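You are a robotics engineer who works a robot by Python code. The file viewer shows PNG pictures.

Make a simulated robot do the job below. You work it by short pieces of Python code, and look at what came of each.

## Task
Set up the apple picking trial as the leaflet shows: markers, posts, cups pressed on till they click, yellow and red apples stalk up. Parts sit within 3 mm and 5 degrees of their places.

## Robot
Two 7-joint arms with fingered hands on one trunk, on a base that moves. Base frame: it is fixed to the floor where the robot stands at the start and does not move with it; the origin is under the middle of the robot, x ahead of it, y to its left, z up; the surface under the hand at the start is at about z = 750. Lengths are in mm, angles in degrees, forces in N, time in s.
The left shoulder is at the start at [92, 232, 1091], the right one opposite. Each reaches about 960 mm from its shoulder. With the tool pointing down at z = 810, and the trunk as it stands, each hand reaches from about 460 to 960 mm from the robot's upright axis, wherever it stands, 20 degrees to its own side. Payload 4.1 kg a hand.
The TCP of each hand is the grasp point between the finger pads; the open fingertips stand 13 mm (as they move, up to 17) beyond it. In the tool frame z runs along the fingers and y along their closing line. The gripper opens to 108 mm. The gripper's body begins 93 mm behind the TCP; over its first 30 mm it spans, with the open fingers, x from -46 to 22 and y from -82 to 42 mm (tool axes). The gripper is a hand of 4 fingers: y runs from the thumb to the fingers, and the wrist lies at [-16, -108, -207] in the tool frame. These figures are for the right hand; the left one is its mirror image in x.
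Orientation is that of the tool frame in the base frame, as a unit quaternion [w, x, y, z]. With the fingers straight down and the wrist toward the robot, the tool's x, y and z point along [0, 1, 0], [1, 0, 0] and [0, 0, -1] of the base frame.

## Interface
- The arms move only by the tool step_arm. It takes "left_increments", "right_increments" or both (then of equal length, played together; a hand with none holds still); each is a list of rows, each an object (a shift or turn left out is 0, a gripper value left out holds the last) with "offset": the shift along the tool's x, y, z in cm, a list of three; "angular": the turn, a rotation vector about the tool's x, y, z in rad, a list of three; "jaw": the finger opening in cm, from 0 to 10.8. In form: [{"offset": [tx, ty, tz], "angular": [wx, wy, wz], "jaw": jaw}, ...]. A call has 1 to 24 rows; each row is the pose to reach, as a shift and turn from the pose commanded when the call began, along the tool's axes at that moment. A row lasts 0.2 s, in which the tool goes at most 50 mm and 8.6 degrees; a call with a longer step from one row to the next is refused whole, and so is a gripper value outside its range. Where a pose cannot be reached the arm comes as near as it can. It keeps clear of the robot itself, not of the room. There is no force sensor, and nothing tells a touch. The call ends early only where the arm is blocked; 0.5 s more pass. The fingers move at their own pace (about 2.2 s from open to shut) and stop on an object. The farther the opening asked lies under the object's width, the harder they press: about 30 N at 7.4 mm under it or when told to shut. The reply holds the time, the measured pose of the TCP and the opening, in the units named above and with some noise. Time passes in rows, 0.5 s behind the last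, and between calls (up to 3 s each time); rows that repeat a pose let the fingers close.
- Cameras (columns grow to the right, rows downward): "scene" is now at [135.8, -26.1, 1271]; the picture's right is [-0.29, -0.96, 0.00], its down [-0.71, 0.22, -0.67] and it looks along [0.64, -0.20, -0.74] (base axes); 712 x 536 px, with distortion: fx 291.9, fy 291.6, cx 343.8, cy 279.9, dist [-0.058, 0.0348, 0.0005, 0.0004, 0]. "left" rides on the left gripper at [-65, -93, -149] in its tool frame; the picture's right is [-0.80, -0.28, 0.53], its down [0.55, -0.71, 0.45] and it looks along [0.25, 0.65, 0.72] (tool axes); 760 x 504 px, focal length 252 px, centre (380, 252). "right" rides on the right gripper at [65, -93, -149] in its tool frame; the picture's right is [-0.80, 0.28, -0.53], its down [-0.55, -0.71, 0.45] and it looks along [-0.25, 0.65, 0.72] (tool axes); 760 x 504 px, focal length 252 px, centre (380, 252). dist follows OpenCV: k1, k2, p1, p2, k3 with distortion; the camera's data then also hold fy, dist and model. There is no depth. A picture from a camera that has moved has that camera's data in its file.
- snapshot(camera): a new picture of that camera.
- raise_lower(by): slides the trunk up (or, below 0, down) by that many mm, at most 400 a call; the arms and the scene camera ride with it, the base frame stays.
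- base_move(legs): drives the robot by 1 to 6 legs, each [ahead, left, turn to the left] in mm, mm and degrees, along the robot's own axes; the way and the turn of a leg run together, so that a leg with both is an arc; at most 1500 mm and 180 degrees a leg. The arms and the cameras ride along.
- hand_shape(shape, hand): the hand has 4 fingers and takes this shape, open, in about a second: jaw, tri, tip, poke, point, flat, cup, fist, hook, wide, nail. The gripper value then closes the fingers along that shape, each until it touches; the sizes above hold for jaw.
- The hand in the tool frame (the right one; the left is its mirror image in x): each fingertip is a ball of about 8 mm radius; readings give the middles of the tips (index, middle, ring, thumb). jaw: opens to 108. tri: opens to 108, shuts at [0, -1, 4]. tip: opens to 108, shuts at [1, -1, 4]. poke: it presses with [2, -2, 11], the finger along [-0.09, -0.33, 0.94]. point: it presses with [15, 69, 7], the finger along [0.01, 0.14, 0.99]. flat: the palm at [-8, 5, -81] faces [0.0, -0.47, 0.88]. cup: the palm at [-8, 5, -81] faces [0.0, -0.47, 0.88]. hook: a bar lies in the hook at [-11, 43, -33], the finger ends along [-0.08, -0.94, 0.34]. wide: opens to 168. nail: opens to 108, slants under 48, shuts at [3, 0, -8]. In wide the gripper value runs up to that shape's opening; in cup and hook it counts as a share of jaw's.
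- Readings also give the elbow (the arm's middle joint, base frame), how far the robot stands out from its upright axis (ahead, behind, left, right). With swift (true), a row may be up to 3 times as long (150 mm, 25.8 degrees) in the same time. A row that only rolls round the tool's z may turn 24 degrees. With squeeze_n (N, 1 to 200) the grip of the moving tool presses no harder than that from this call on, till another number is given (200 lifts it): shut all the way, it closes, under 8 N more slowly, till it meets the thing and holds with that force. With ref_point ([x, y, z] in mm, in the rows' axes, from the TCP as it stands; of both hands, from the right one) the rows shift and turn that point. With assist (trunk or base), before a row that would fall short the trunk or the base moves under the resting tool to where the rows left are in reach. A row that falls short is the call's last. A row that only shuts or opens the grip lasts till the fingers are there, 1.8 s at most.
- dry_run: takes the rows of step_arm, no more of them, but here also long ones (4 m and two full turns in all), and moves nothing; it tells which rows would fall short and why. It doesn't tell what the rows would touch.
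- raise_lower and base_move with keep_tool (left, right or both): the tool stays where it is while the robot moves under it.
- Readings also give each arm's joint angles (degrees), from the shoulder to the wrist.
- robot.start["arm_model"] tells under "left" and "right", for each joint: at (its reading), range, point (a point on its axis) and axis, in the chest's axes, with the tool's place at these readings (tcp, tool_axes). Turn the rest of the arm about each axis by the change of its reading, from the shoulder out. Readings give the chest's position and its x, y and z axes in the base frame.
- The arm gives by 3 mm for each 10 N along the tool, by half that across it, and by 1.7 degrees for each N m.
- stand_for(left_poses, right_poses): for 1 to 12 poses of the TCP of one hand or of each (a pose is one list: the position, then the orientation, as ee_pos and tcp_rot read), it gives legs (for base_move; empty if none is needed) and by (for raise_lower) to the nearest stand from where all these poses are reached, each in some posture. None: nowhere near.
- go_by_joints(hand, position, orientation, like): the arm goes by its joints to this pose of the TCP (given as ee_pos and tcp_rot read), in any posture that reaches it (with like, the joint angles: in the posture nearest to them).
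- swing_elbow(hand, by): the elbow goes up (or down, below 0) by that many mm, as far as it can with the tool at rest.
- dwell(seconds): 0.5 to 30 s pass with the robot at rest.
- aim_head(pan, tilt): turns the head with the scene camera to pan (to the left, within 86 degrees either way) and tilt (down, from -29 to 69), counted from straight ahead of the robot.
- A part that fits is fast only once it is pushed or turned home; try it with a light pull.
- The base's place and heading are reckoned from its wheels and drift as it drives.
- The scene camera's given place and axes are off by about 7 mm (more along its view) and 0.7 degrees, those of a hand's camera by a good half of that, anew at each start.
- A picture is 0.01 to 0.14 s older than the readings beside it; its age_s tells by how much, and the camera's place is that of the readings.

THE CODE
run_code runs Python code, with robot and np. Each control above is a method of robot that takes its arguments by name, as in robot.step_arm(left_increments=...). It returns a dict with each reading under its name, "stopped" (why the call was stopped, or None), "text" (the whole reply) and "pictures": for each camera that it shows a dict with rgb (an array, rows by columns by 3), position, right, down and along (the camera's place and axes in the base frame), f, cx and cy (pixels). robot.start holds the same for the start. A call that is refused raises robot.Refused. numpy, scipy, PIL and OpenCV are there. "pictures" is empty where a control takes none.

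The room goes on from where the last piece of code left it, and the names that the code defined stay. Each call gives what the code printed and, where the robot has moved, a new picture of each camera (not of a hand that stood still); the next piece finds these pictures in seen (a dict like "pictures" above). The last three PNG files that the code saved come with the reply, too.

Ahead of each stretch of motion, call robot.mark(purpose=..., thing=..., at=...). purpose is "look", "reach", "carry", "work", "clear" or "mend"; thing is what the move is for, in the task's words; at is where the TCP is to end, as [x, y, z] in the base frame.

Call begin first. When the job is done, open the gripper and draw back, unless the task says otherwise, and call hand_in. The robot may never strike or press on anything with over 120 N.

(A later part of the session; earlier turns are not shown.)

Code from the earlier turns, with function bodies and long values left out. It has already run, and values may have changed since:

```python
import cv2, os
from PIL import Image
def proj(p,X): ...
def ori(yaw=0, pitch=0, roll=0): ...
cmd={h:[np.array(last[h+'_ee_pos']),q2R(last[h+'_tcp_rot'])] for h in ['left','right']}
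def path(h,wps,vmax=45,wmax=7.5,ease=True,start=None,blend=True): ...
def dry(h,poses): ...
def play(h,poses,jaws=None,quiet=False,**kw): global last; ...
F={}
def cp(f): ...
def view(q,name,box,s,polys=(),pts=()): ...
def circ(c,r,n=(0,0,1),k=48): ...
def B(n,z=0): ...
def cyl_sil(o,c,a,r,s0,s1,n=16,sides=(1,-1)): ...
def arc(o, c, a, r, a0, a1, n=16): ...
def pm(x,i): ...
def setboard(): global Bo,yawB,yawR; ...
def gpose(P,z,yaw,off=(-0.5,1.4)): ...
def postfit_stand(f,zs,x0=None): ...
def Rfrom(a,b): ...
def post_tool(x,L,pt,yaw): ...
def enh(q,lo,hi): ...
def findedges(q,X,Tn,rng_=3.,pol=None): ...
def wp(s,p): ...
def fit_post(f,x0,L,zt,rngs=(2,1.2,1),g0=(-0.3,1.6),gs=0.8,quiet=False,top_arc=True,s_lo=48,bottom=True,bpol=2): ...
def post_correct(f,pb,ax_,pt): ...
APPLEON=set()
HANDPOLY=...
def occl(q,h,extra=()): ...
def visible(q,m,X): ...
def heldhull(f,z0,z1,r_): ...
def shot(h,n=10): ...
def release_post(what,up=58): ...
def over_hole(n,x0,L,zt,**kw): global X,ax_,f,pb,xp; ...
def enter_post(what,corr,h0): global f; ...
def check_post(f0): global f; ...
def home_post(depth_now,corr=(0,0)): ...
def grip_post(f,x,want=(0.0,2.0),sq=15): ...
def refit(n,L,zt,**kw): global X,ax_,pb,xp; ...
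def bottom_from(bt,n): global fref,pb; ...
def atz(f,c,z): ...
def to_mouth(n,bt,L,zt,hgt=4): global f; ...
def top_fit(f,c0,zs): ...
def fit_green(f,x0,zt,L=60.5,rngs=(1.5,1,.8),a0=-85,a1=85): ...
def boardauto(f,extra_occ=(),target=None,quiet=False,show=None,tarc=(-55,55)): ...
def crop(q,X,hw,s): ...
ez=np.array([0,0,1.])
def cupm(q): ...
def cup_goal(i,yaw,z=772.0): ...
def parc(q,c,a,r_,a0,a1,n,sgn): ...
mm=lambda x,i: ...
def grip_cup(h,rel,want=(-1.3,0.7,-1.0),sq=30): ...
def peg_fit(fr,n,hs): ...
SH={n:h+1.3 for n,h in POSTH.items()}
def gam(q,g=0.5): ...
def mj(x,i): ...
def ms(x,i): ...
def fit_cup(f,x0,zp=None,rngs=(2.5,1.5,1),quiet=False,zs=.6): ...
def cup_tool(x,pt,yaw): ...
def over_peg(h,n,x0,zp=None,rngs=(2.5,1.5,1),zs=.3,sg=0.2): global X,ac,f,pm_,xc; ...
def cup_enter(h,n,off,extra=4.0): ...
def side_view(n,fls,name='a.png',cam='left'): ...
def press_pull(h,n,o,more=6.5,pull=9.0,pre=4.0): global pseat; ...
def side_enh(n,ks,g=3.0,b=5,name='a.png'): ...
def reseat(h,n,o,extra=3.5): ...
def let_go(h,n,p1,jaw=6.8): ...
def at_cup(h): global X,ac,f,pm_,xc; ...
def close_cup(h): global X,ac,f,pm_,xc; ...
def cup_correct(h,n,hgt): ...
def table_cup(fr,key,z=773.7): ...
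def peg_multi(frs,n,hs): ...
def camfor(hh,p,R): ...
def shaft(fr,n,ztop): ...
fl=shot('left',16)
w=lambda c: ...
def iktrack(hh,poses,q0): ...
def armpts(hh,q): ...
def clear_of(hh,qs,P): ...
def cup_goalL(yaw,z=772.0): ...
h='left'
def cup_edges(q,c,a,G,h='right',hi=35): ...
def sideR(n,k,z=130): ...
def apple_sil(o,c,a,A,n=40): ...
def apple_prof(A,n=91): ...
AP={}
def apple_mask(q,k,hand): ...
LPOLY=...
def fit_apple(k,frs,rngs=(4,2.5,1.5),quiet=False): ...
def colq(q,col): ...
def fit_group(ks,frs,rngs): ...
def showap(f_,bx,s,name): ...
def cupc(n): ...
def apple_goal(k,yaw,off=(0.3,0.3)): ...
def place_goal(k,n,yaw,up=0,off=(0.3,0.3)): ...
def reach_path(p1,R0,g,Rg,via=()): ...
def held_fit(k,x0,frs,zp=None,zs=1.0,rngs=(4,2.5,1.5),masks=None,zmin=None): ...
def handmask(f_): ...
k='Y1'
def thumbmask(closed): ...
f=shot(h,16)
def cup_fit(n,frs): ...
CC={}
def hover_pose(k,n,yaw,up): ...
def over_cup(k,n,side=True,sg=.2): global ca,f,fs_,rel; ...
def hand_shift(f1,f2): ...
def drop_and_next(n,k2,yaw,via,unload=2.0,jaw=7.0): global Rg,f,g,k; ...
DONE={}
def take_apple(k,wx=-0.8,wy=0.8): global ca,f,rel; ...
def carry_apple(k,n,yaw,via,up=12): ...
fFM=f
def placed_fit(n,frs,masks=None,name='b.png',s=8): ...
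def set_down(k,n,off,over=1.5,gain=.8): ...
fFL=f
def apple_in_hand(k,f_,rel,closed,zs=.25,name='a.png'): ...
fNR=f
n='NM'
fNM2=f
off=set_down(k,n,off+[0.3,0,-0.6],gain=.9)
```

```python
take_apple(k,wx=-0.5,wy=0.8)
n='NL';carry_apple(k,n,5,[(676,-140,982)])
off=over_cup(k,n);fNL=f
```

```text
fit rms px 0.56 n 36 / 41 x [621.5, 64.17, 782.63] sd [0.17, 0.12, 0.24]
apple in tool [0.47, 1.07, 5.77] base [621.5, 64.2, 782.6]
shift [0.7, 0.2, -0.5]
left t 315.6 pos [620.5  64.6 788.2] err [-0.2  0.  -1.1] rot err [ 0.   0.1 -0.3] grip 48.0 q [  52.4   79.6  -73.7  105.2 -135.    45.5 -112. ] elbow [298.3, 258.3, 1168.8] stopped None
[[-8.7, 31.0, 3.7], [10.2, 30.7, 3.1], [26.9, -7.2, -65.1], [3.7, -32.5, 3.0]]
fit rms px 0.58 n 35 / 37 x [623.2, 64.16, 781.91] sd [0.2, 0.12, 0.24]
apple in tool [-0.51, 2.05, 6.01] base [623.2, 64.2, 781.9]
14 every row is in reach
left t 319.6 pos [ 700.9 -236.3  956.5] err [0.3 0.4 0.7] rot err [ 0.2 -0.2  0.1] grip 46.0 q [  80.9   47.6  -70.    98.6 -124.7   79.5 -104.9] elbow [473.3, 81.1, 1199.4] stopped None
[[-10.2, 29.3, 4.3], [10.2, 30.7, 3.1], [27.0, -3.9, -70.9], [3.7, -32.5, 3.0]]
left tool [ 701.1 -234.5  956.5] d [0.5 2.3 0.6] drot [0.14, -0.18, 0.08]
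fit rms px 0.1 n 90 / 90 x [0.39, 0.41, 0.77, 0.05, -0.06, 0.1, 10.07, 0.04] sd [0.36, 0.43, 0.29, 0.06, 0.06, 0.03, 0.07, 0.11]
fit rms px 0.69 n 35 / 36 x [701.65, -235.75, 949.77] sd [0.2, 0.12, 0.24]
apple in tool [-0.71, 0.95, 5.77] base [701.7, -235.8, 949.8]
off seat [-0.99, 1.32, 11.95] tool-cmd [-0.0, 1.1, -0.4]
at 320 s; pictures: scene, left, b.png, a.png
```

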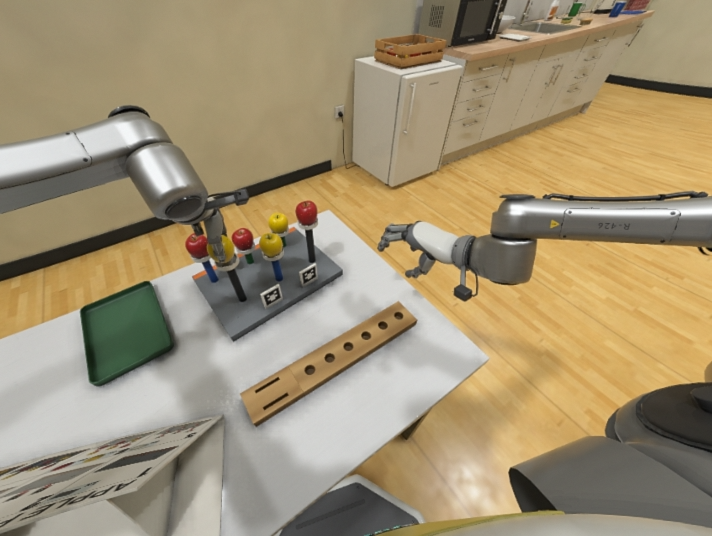

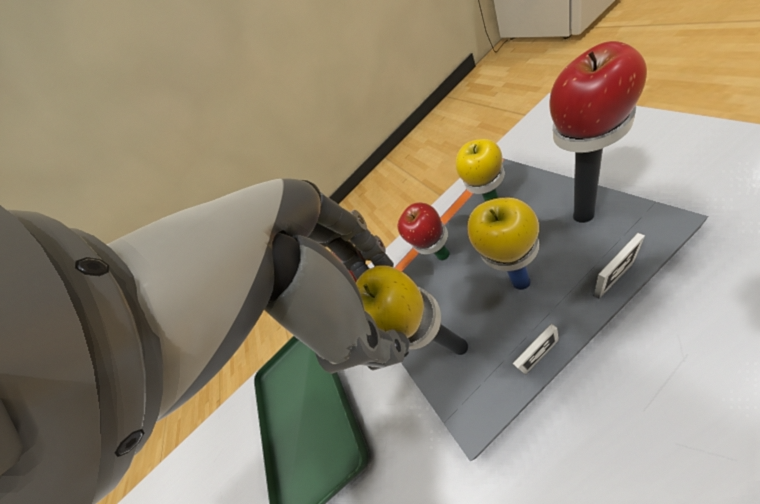

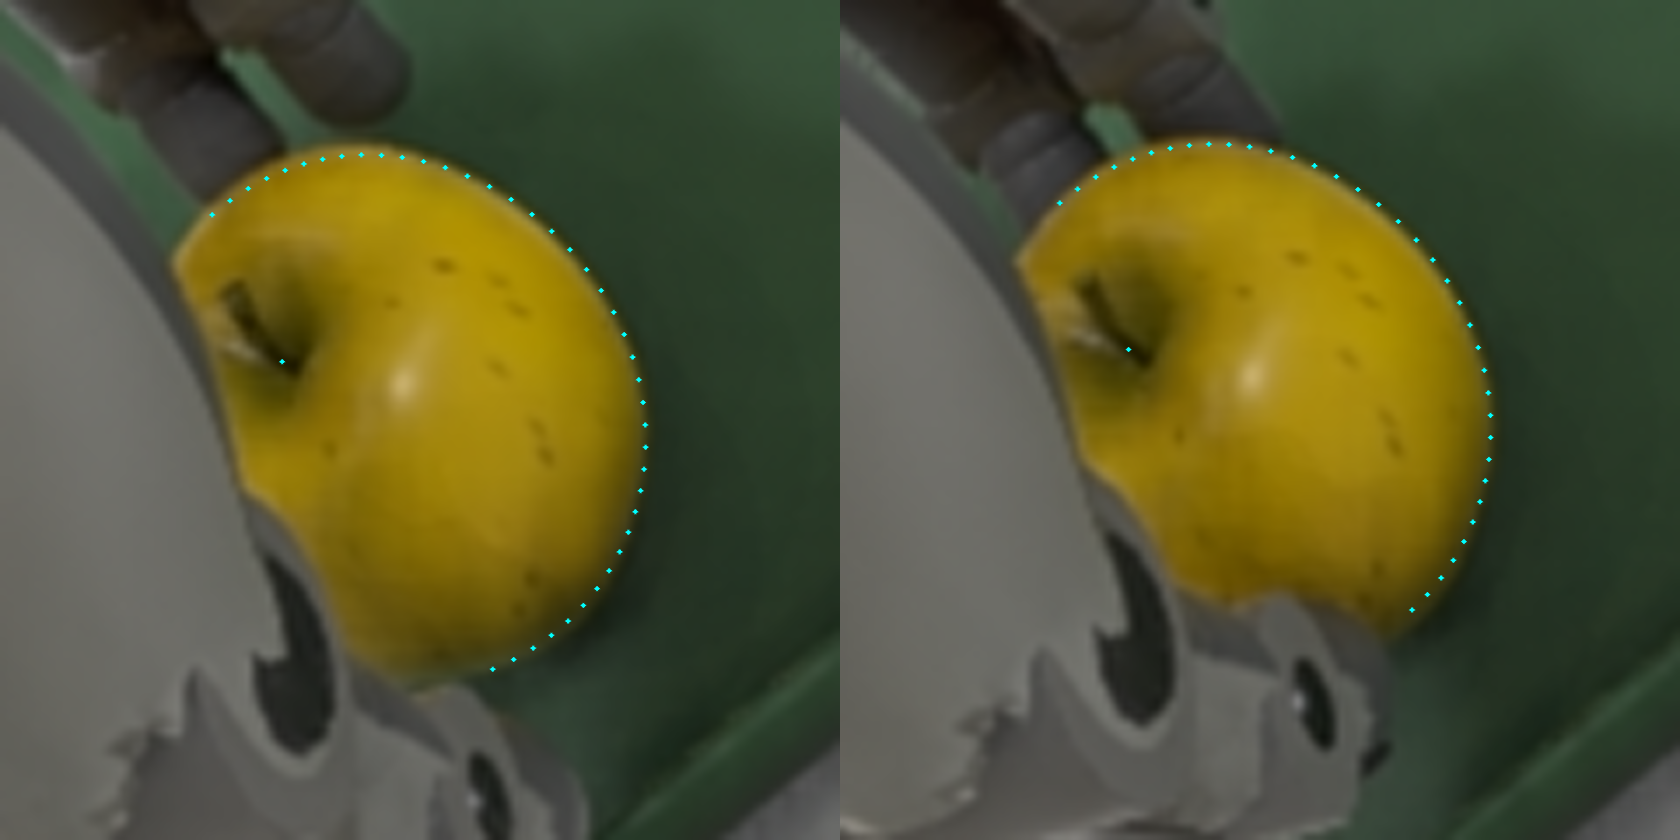

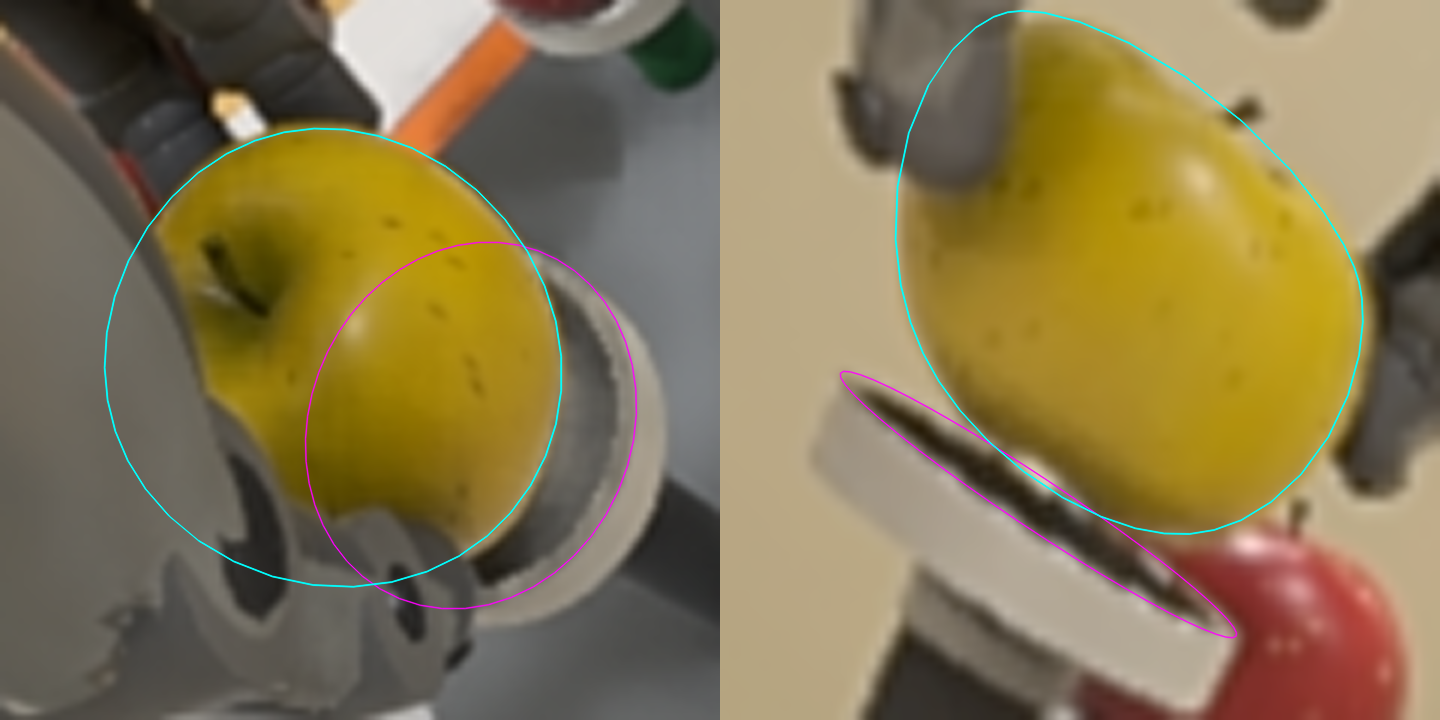

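```python
off=set_down(k,n,off+[0.4,0,-0.6],gain=.9)
```

```text
left t 320.9 pos [ 702.2 -237.9  943.9] err [ 1.  -0.4  2.4] rot err [ 0.1 -0.3  0. ] grip 46.0 q [  80.    46.9  -70.6   98.2 -126.    78.7 -104.3] elbow [477.9, 82.0, 1193.7] stopped None
fit rms px 0.1 n 89 / 90 x [0.96, -0.95, 0.44, 0.02, 0.03, 0.03, 10.07, 0.06] sd [0.35, 0.41, 0.28, 0.06, 0.06, 0.03, 0.07, 0.11]
fit rms px 0.63 n 36 / 37 x [703.06, -237.39, 937.77] sd [0.2, 0.12, 0.24]
apple in tool [-0.45, 1.15, 5.52] base [703.1, -237.4, 937.8]
off seat [0.41, -0.31, -0.04] tool-cmd [0.7, 0.4, 1.8]
skin moved px [-0.4300000071525574, -0.20000000298023224] 0.97
at 321 s; pictures: scene, left, a.png
```

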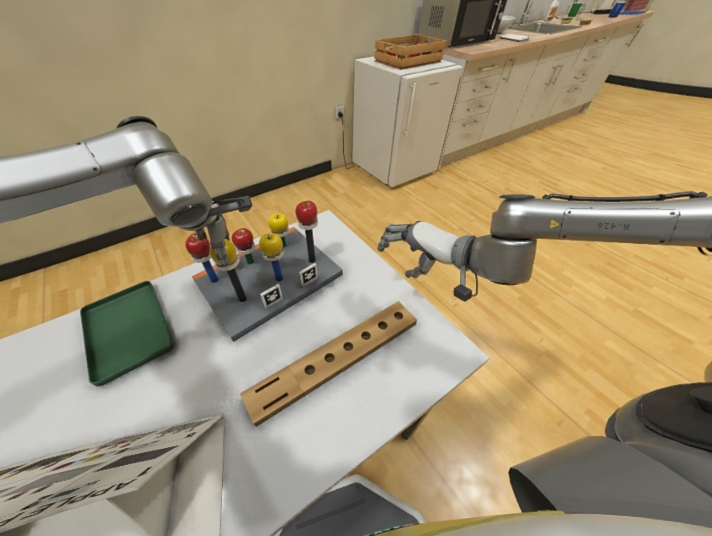

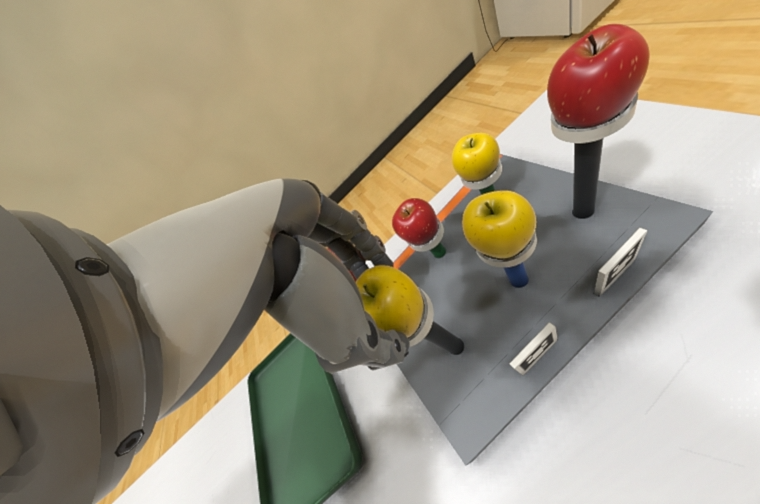

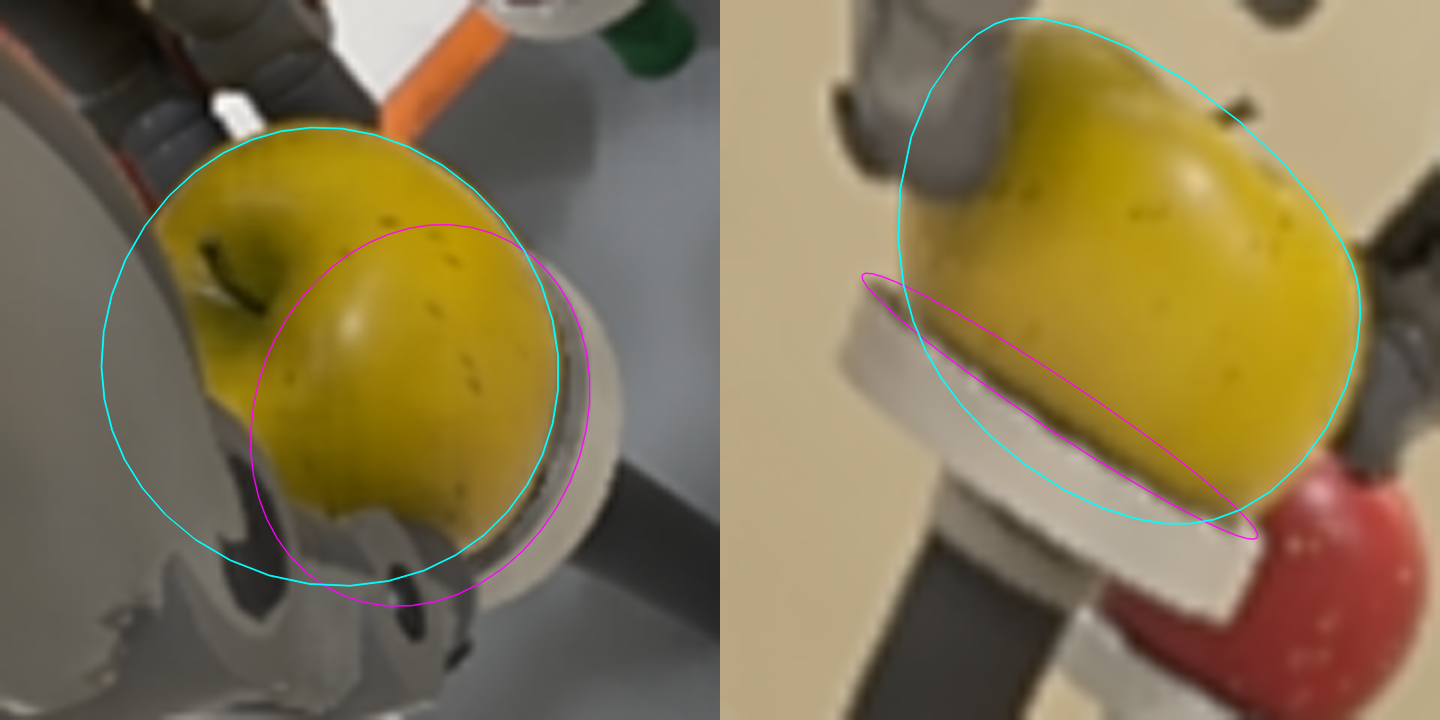

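```python
m_=np.zeros((504,760),np.uint8);cv2.fillPoly(m_,[LPOLY.astype(np.int32)],1);m_[0,:]=m_[-1,:]=m_[:,0]=m_[:,-1]=1;DT=cv2.distanceTransform(1-m_,cv2.DIST_L2,3)
T_=np.array([B(k_,z) for k_ in SH for z in (0,SH[k_]+45,SH[k_]+75)]+[B('SL',55),B('SR',55)]);res=[]
for x in (600,630,660):
  for y in (-90,-60,-30):
    for z in (1010,1030,1050):
      for yw in (-10,-5,0,5):
          q=camfor('left',np.array([x,y,z],float),ori(yw));X=T_-q['position'];d=X@q['along']
          u=(380+252*X@q['right']/d).astype(int);v=(252+252*X@q['down']/d).astype(int)
          if (u<0).any() or (u>759).any() or (v<0).any() or (v>503).any():continue
          res.append((float(DT[v,u].min()),x,y,z,yw))
res.sort(reverse=True);print(res[:6])
_,x,y,z,yw=res[0];home=np.array([x,y,z],float)
p1=cmd[h][0]+[0,0,2.0];R0=cmd[h][1]
ps=path(h,[(p1+[0,0,25],None,18),(p1+[0,2,55],None,30),(home,ori(yw),45)],start=(p1,R0))
d=dry(h,ps)['text'];print(d[:100]);assert d.startswith('every')
robot.mark(purpose='clear',thing='apple in the near left cup',at=home.tolist())
play(h,[(p1,R0),(p1,R0)],[None,7.0],quiet=True);APPLEON.add(n);DONE[n]=AP.pop(k)
play(h,ps,[7.0]*4+[10.8]*(len(ps)-4))
fE=shot('left',24);fER=shot('right',24);fES=shot('scene',24)
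qE=boardauto(fE,[],None);qR=boardauto(fER,[],None)
Image.fromarray(F[fE][1]['rgb'][0:330,390:760]).resize((1295,1155),Image.BICUBIC).save('a.png')
Image.fromarray(F[fER][1]['rgb'][40:320,130:410]).resize((1120,1120),Image.BICUBIC).save('b.png')
```

```text
[(38.20001220703125, 660, -90, 1050, -10), (37.24501037597656, 630, -90, 1050, -10), (36.290008544921875, 600, -90, 1050, -10), (31.514999389648438, 660, -90, 1050, -5), (29.604999542236328, 630, -90, 1050, -5), (27.69499969482422, 600, -90, 1050, -5)]
every row is in reach
left fingertips at the last pose, as now bent (base frame): [[688.0, -105.0, 1
left t 325.2 pos [ 660.1  -88.3 1051.5] err [0.1 1.7 1.5] rot err [-0.1  0.2  0.2] grip 103.4 q [  77.8   75.1  -62.6  106.7 -104.2   67.  -136.7] elbow [356.1, 213.2, 1252.2] stopped None
fit rms px 0.07 n 63 / 63 x [-0.41, -1.41, -0.13, -0.09, -0.04, -0.01, 10.04, 0.08] sd [0.54, 0.52, 0.59, 0.06, 0.07, 0.04, 0.08, 0.14]
fit rms px 0.2 n 118 / 122 x [-0.88, 0.63, 0.01, -0.1, -0.08, 0.1, 9.91, 0.27] sd [0.5, 0.42, 0.41, 0.04, 0.03, 0.05, 0.09, 0.12]
at 325 s; pictures: scene, left, a.png, b.png
```

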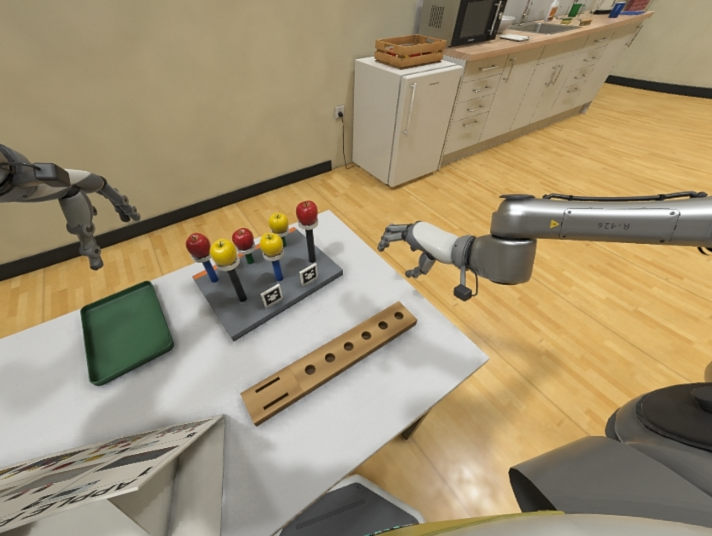

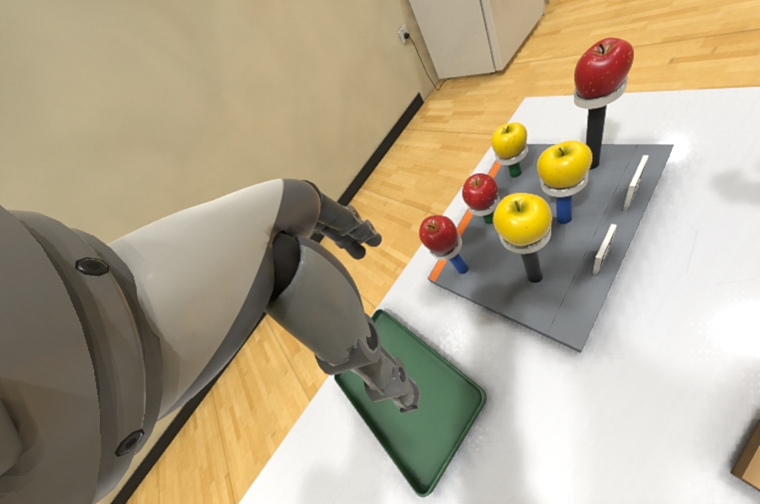

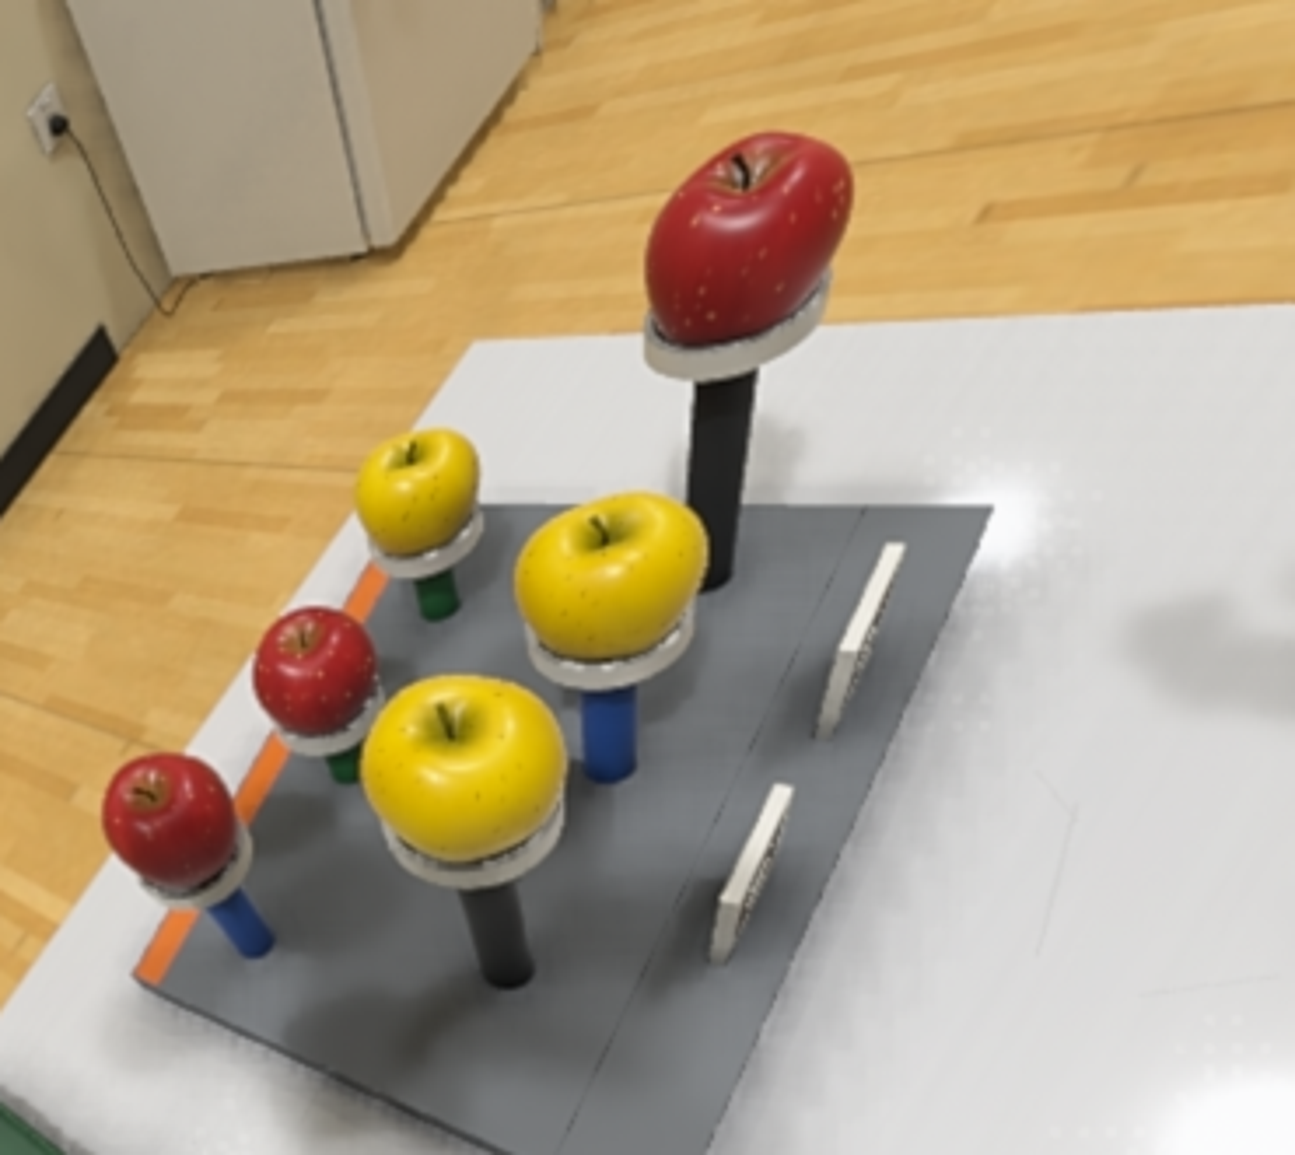

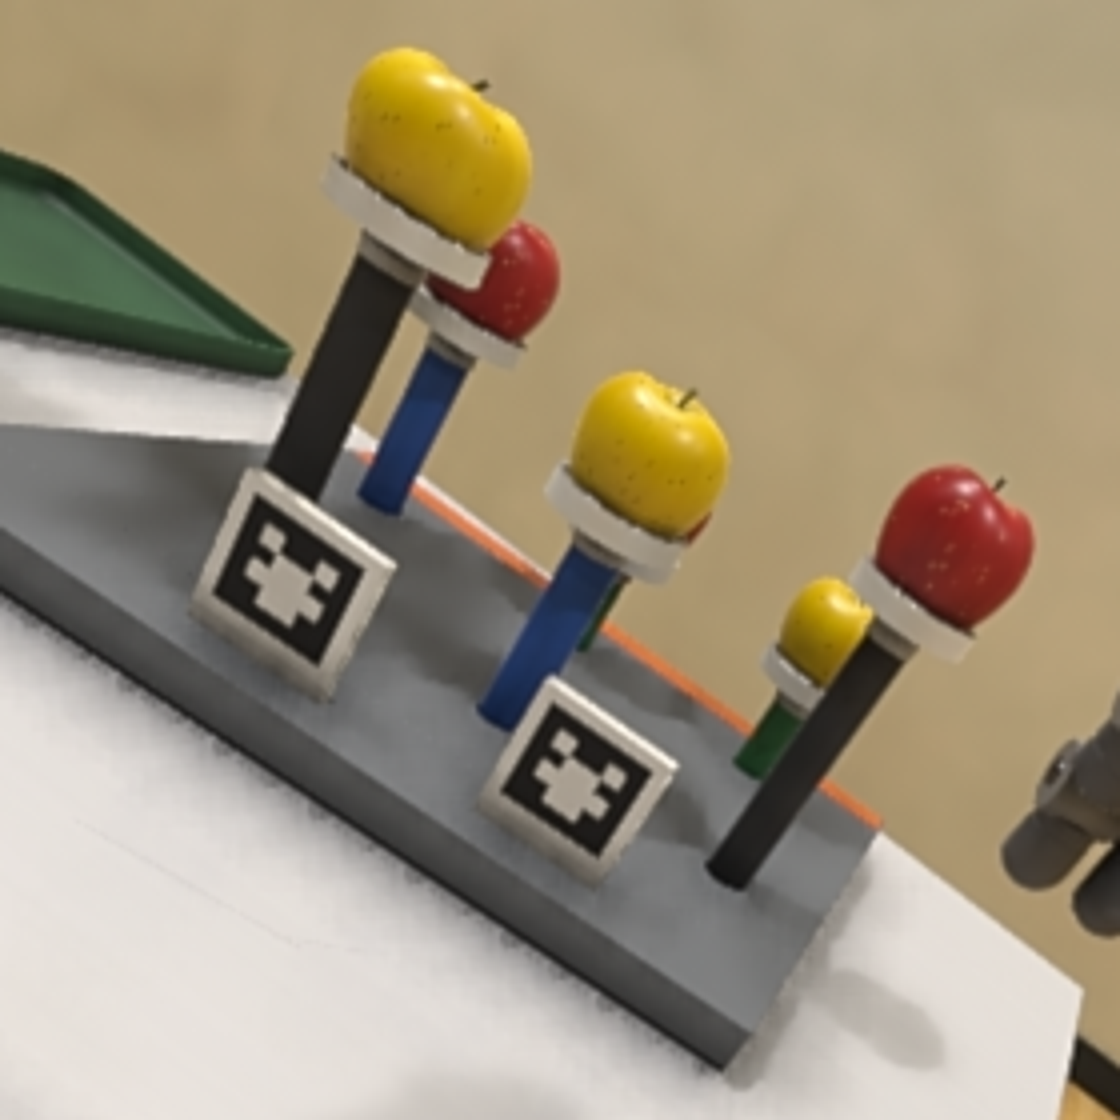

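```python
def nearer_mask(f_,n):
    q=cp(f_);o=q['position'];H,W=q['rgb'].shape[:2];m=np.zeros((H,W),np.uint8);cam=F[f_][0]
    if cam!='scene': cv2.fillPoly(m,[(HANDPOLY if cam=='right' else LPOLY).astype(np.int32)],1)
    for j in SH:
        if j!=n and np.linalg.norm(cupc(j)-o)<np.linalg.norm(cupc(n)-o):
            for X in (np.vstack([circ(cupc(j)+[0,0,z],r_,k=16) for z,r_ in ((-12,27),(20,30),(40,25),(50,14))]),np.vstack([circ(B(j),11,k=12),circ(cupc(j),11,k=12)])):
                if ((X-o)@q['along']>10).all(): cv2.fillConvexPoly(m,cv2.convexHull(np.clip(proj(q,X),-3000,3000).astype(np.float32)).astype(np.int32),1)
    return cv2.dilate(m,np.ones((3,3),np.uint8))
SEAT=-1.2;views={'FR':[fE,fFM,fNM2,fER],'FM':[fE,fFL,fNL],'FL':[fE,fNR,fER],'NR':[fE,fNM2,fER],'NM':[fE,fNL,fER],'NL':[fE,fER]}
tiles=[]
for n_,frs in views.items():
    dx=placed_fit(n_,frs,[nearer_mask(f_,n_) for f_ in frs],name=None)
    c=np.r_[cupc(n_)[:2],cupc(n_)[2]-9.5+DONE[n_]['c'][2]-DONE[n_]['bot']+SEAT]+dx;col=[]
    for f_ in (frs[0],frs[1]):
        q=cp(f_);u=proj(q,c)[0].astype(int);w=int(np.abs(proj(q,apple_sil(q['position'],c,ez,DONE[n_]['A'])[0])-u).max()*1.3);u=np.clip(u,w,[760-w,504-w])
        im=view(q,None,(u[0]-w,u[1]-w,u[0]+w,u[1]+w),290/(2*w),[(np.array([c+[0,0,14],c+[0,0,36]]),(0,255,255)),arc(q['position'],cupc(n_),ez,25.8,-90,90)[0]]);col.append(cv2.resize(im,(290,290)))
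    tiles.append(np.vstack(col))
Image.fromarray(np.hstack(tiles)).save('a.png')
Image.fromarray(F[fl][1]['rgb'][375:504,400:760]).resize((1440,516),Image.BICUBIC).save('b.png')
for k_ in ('l0','l1','l2','r1','r2','s1'):
    print(k_,cp(k_)['position'].round().tolist())
Image.fromarray(np.vstack([np.hstack([F['l1'][1]['rgb'],F['l2'][1]['rgb']]),np.hstack([F['r1'][1]['rgb'],F['r2'][1]['rgb']])])).save('c.png')
```

```text
FR apple off cup axis [-0.08, -0.32, -2.11]
FM apple off cup axis [-1.06, -0.13, -0.31]
FL apple off cup axis [-0.48, -0.42, 0.49]
NR apple off cup axis [-0.53, 0.08, -0.06]
NM apple off cup axis [0.21, -0.48, -2.17]
NL apple off cup axis [0.28, -0.16, -0.58]
l0 [461.0, 13.0, 1196.0]
l1 [461.0, 13.0, 1197.0]
l2 [462.0, 17.0, 1196.0]
r1 [534.0, -184.0, 1211.0]
r2 [534.0, -181.0, 1212.0]
s1 [146.0, -31.0, 1257.0]
at 325 s; pictures: a.png, b.png, c.png
```

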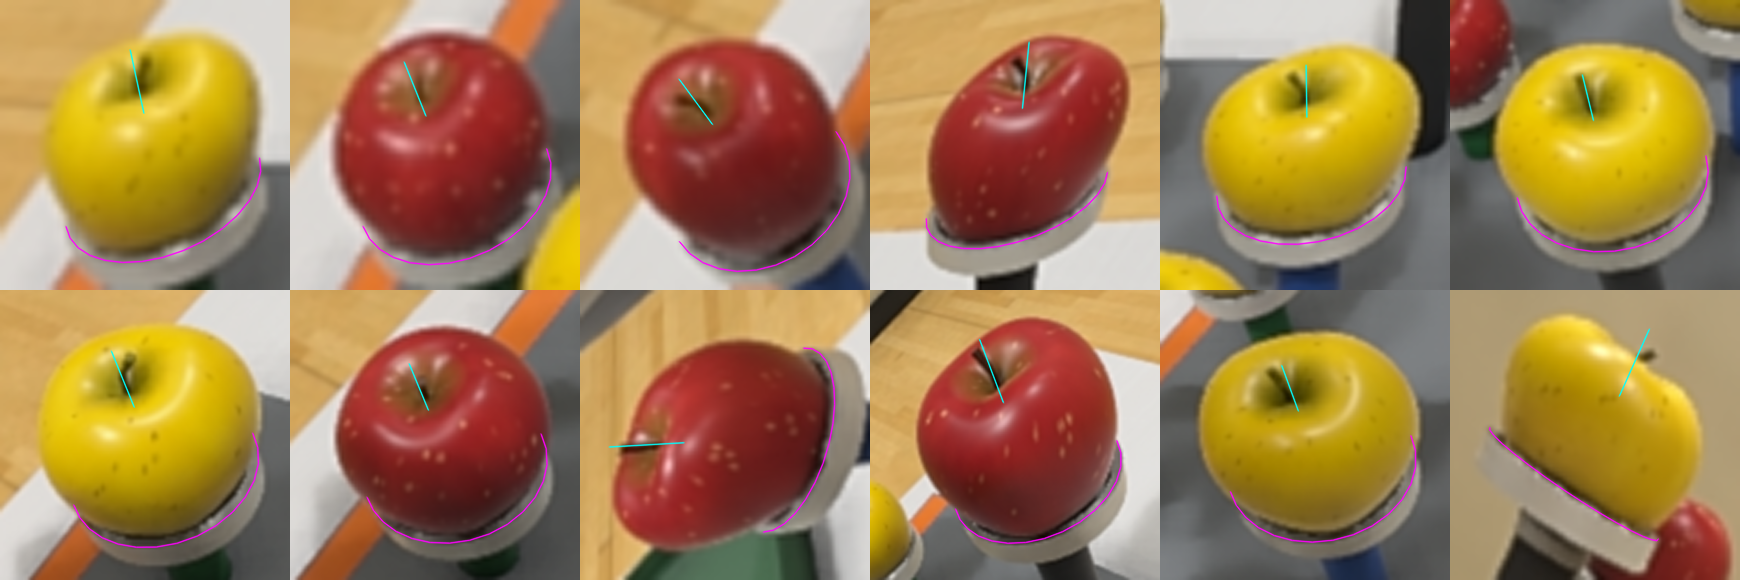

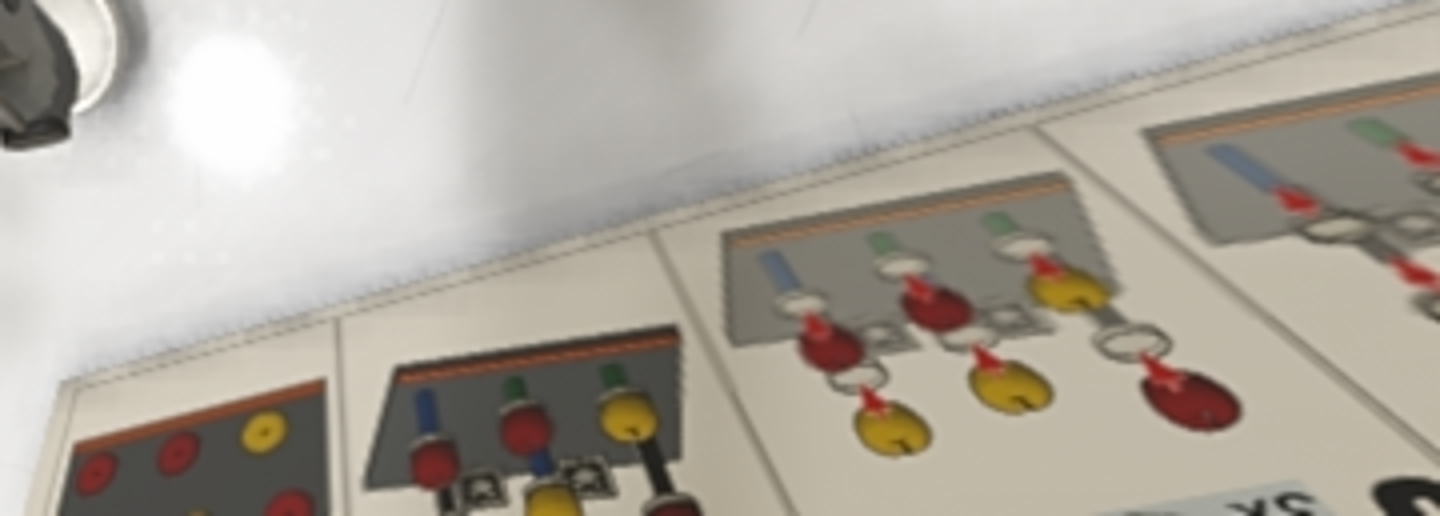

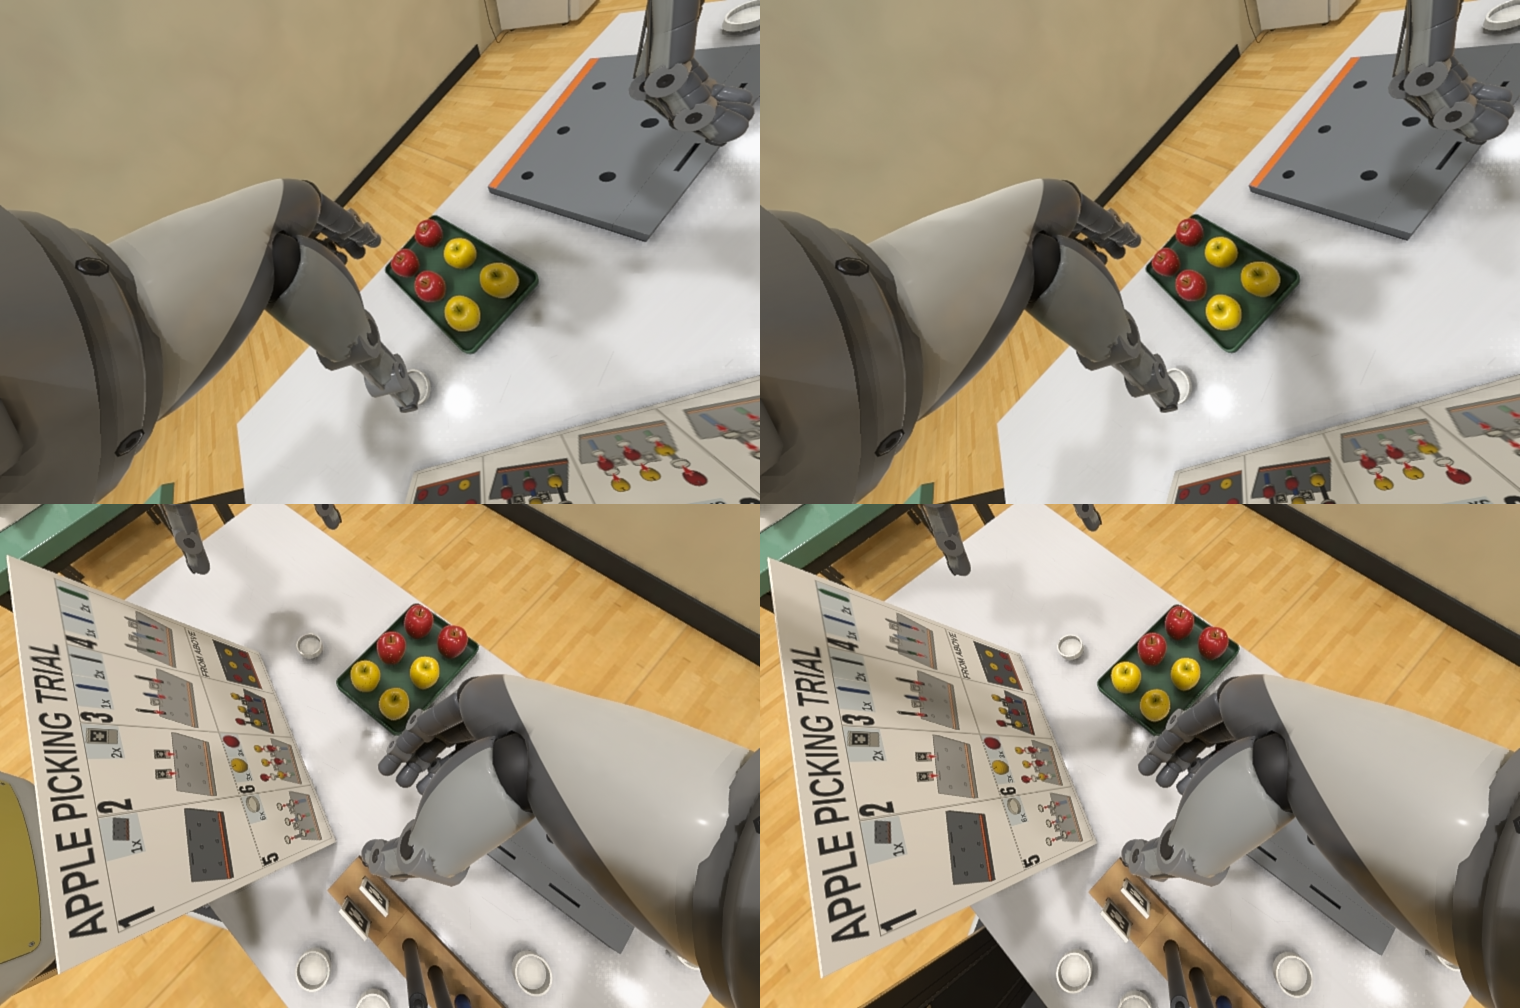

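Request:
hand_in()

```text
Handed in.
```

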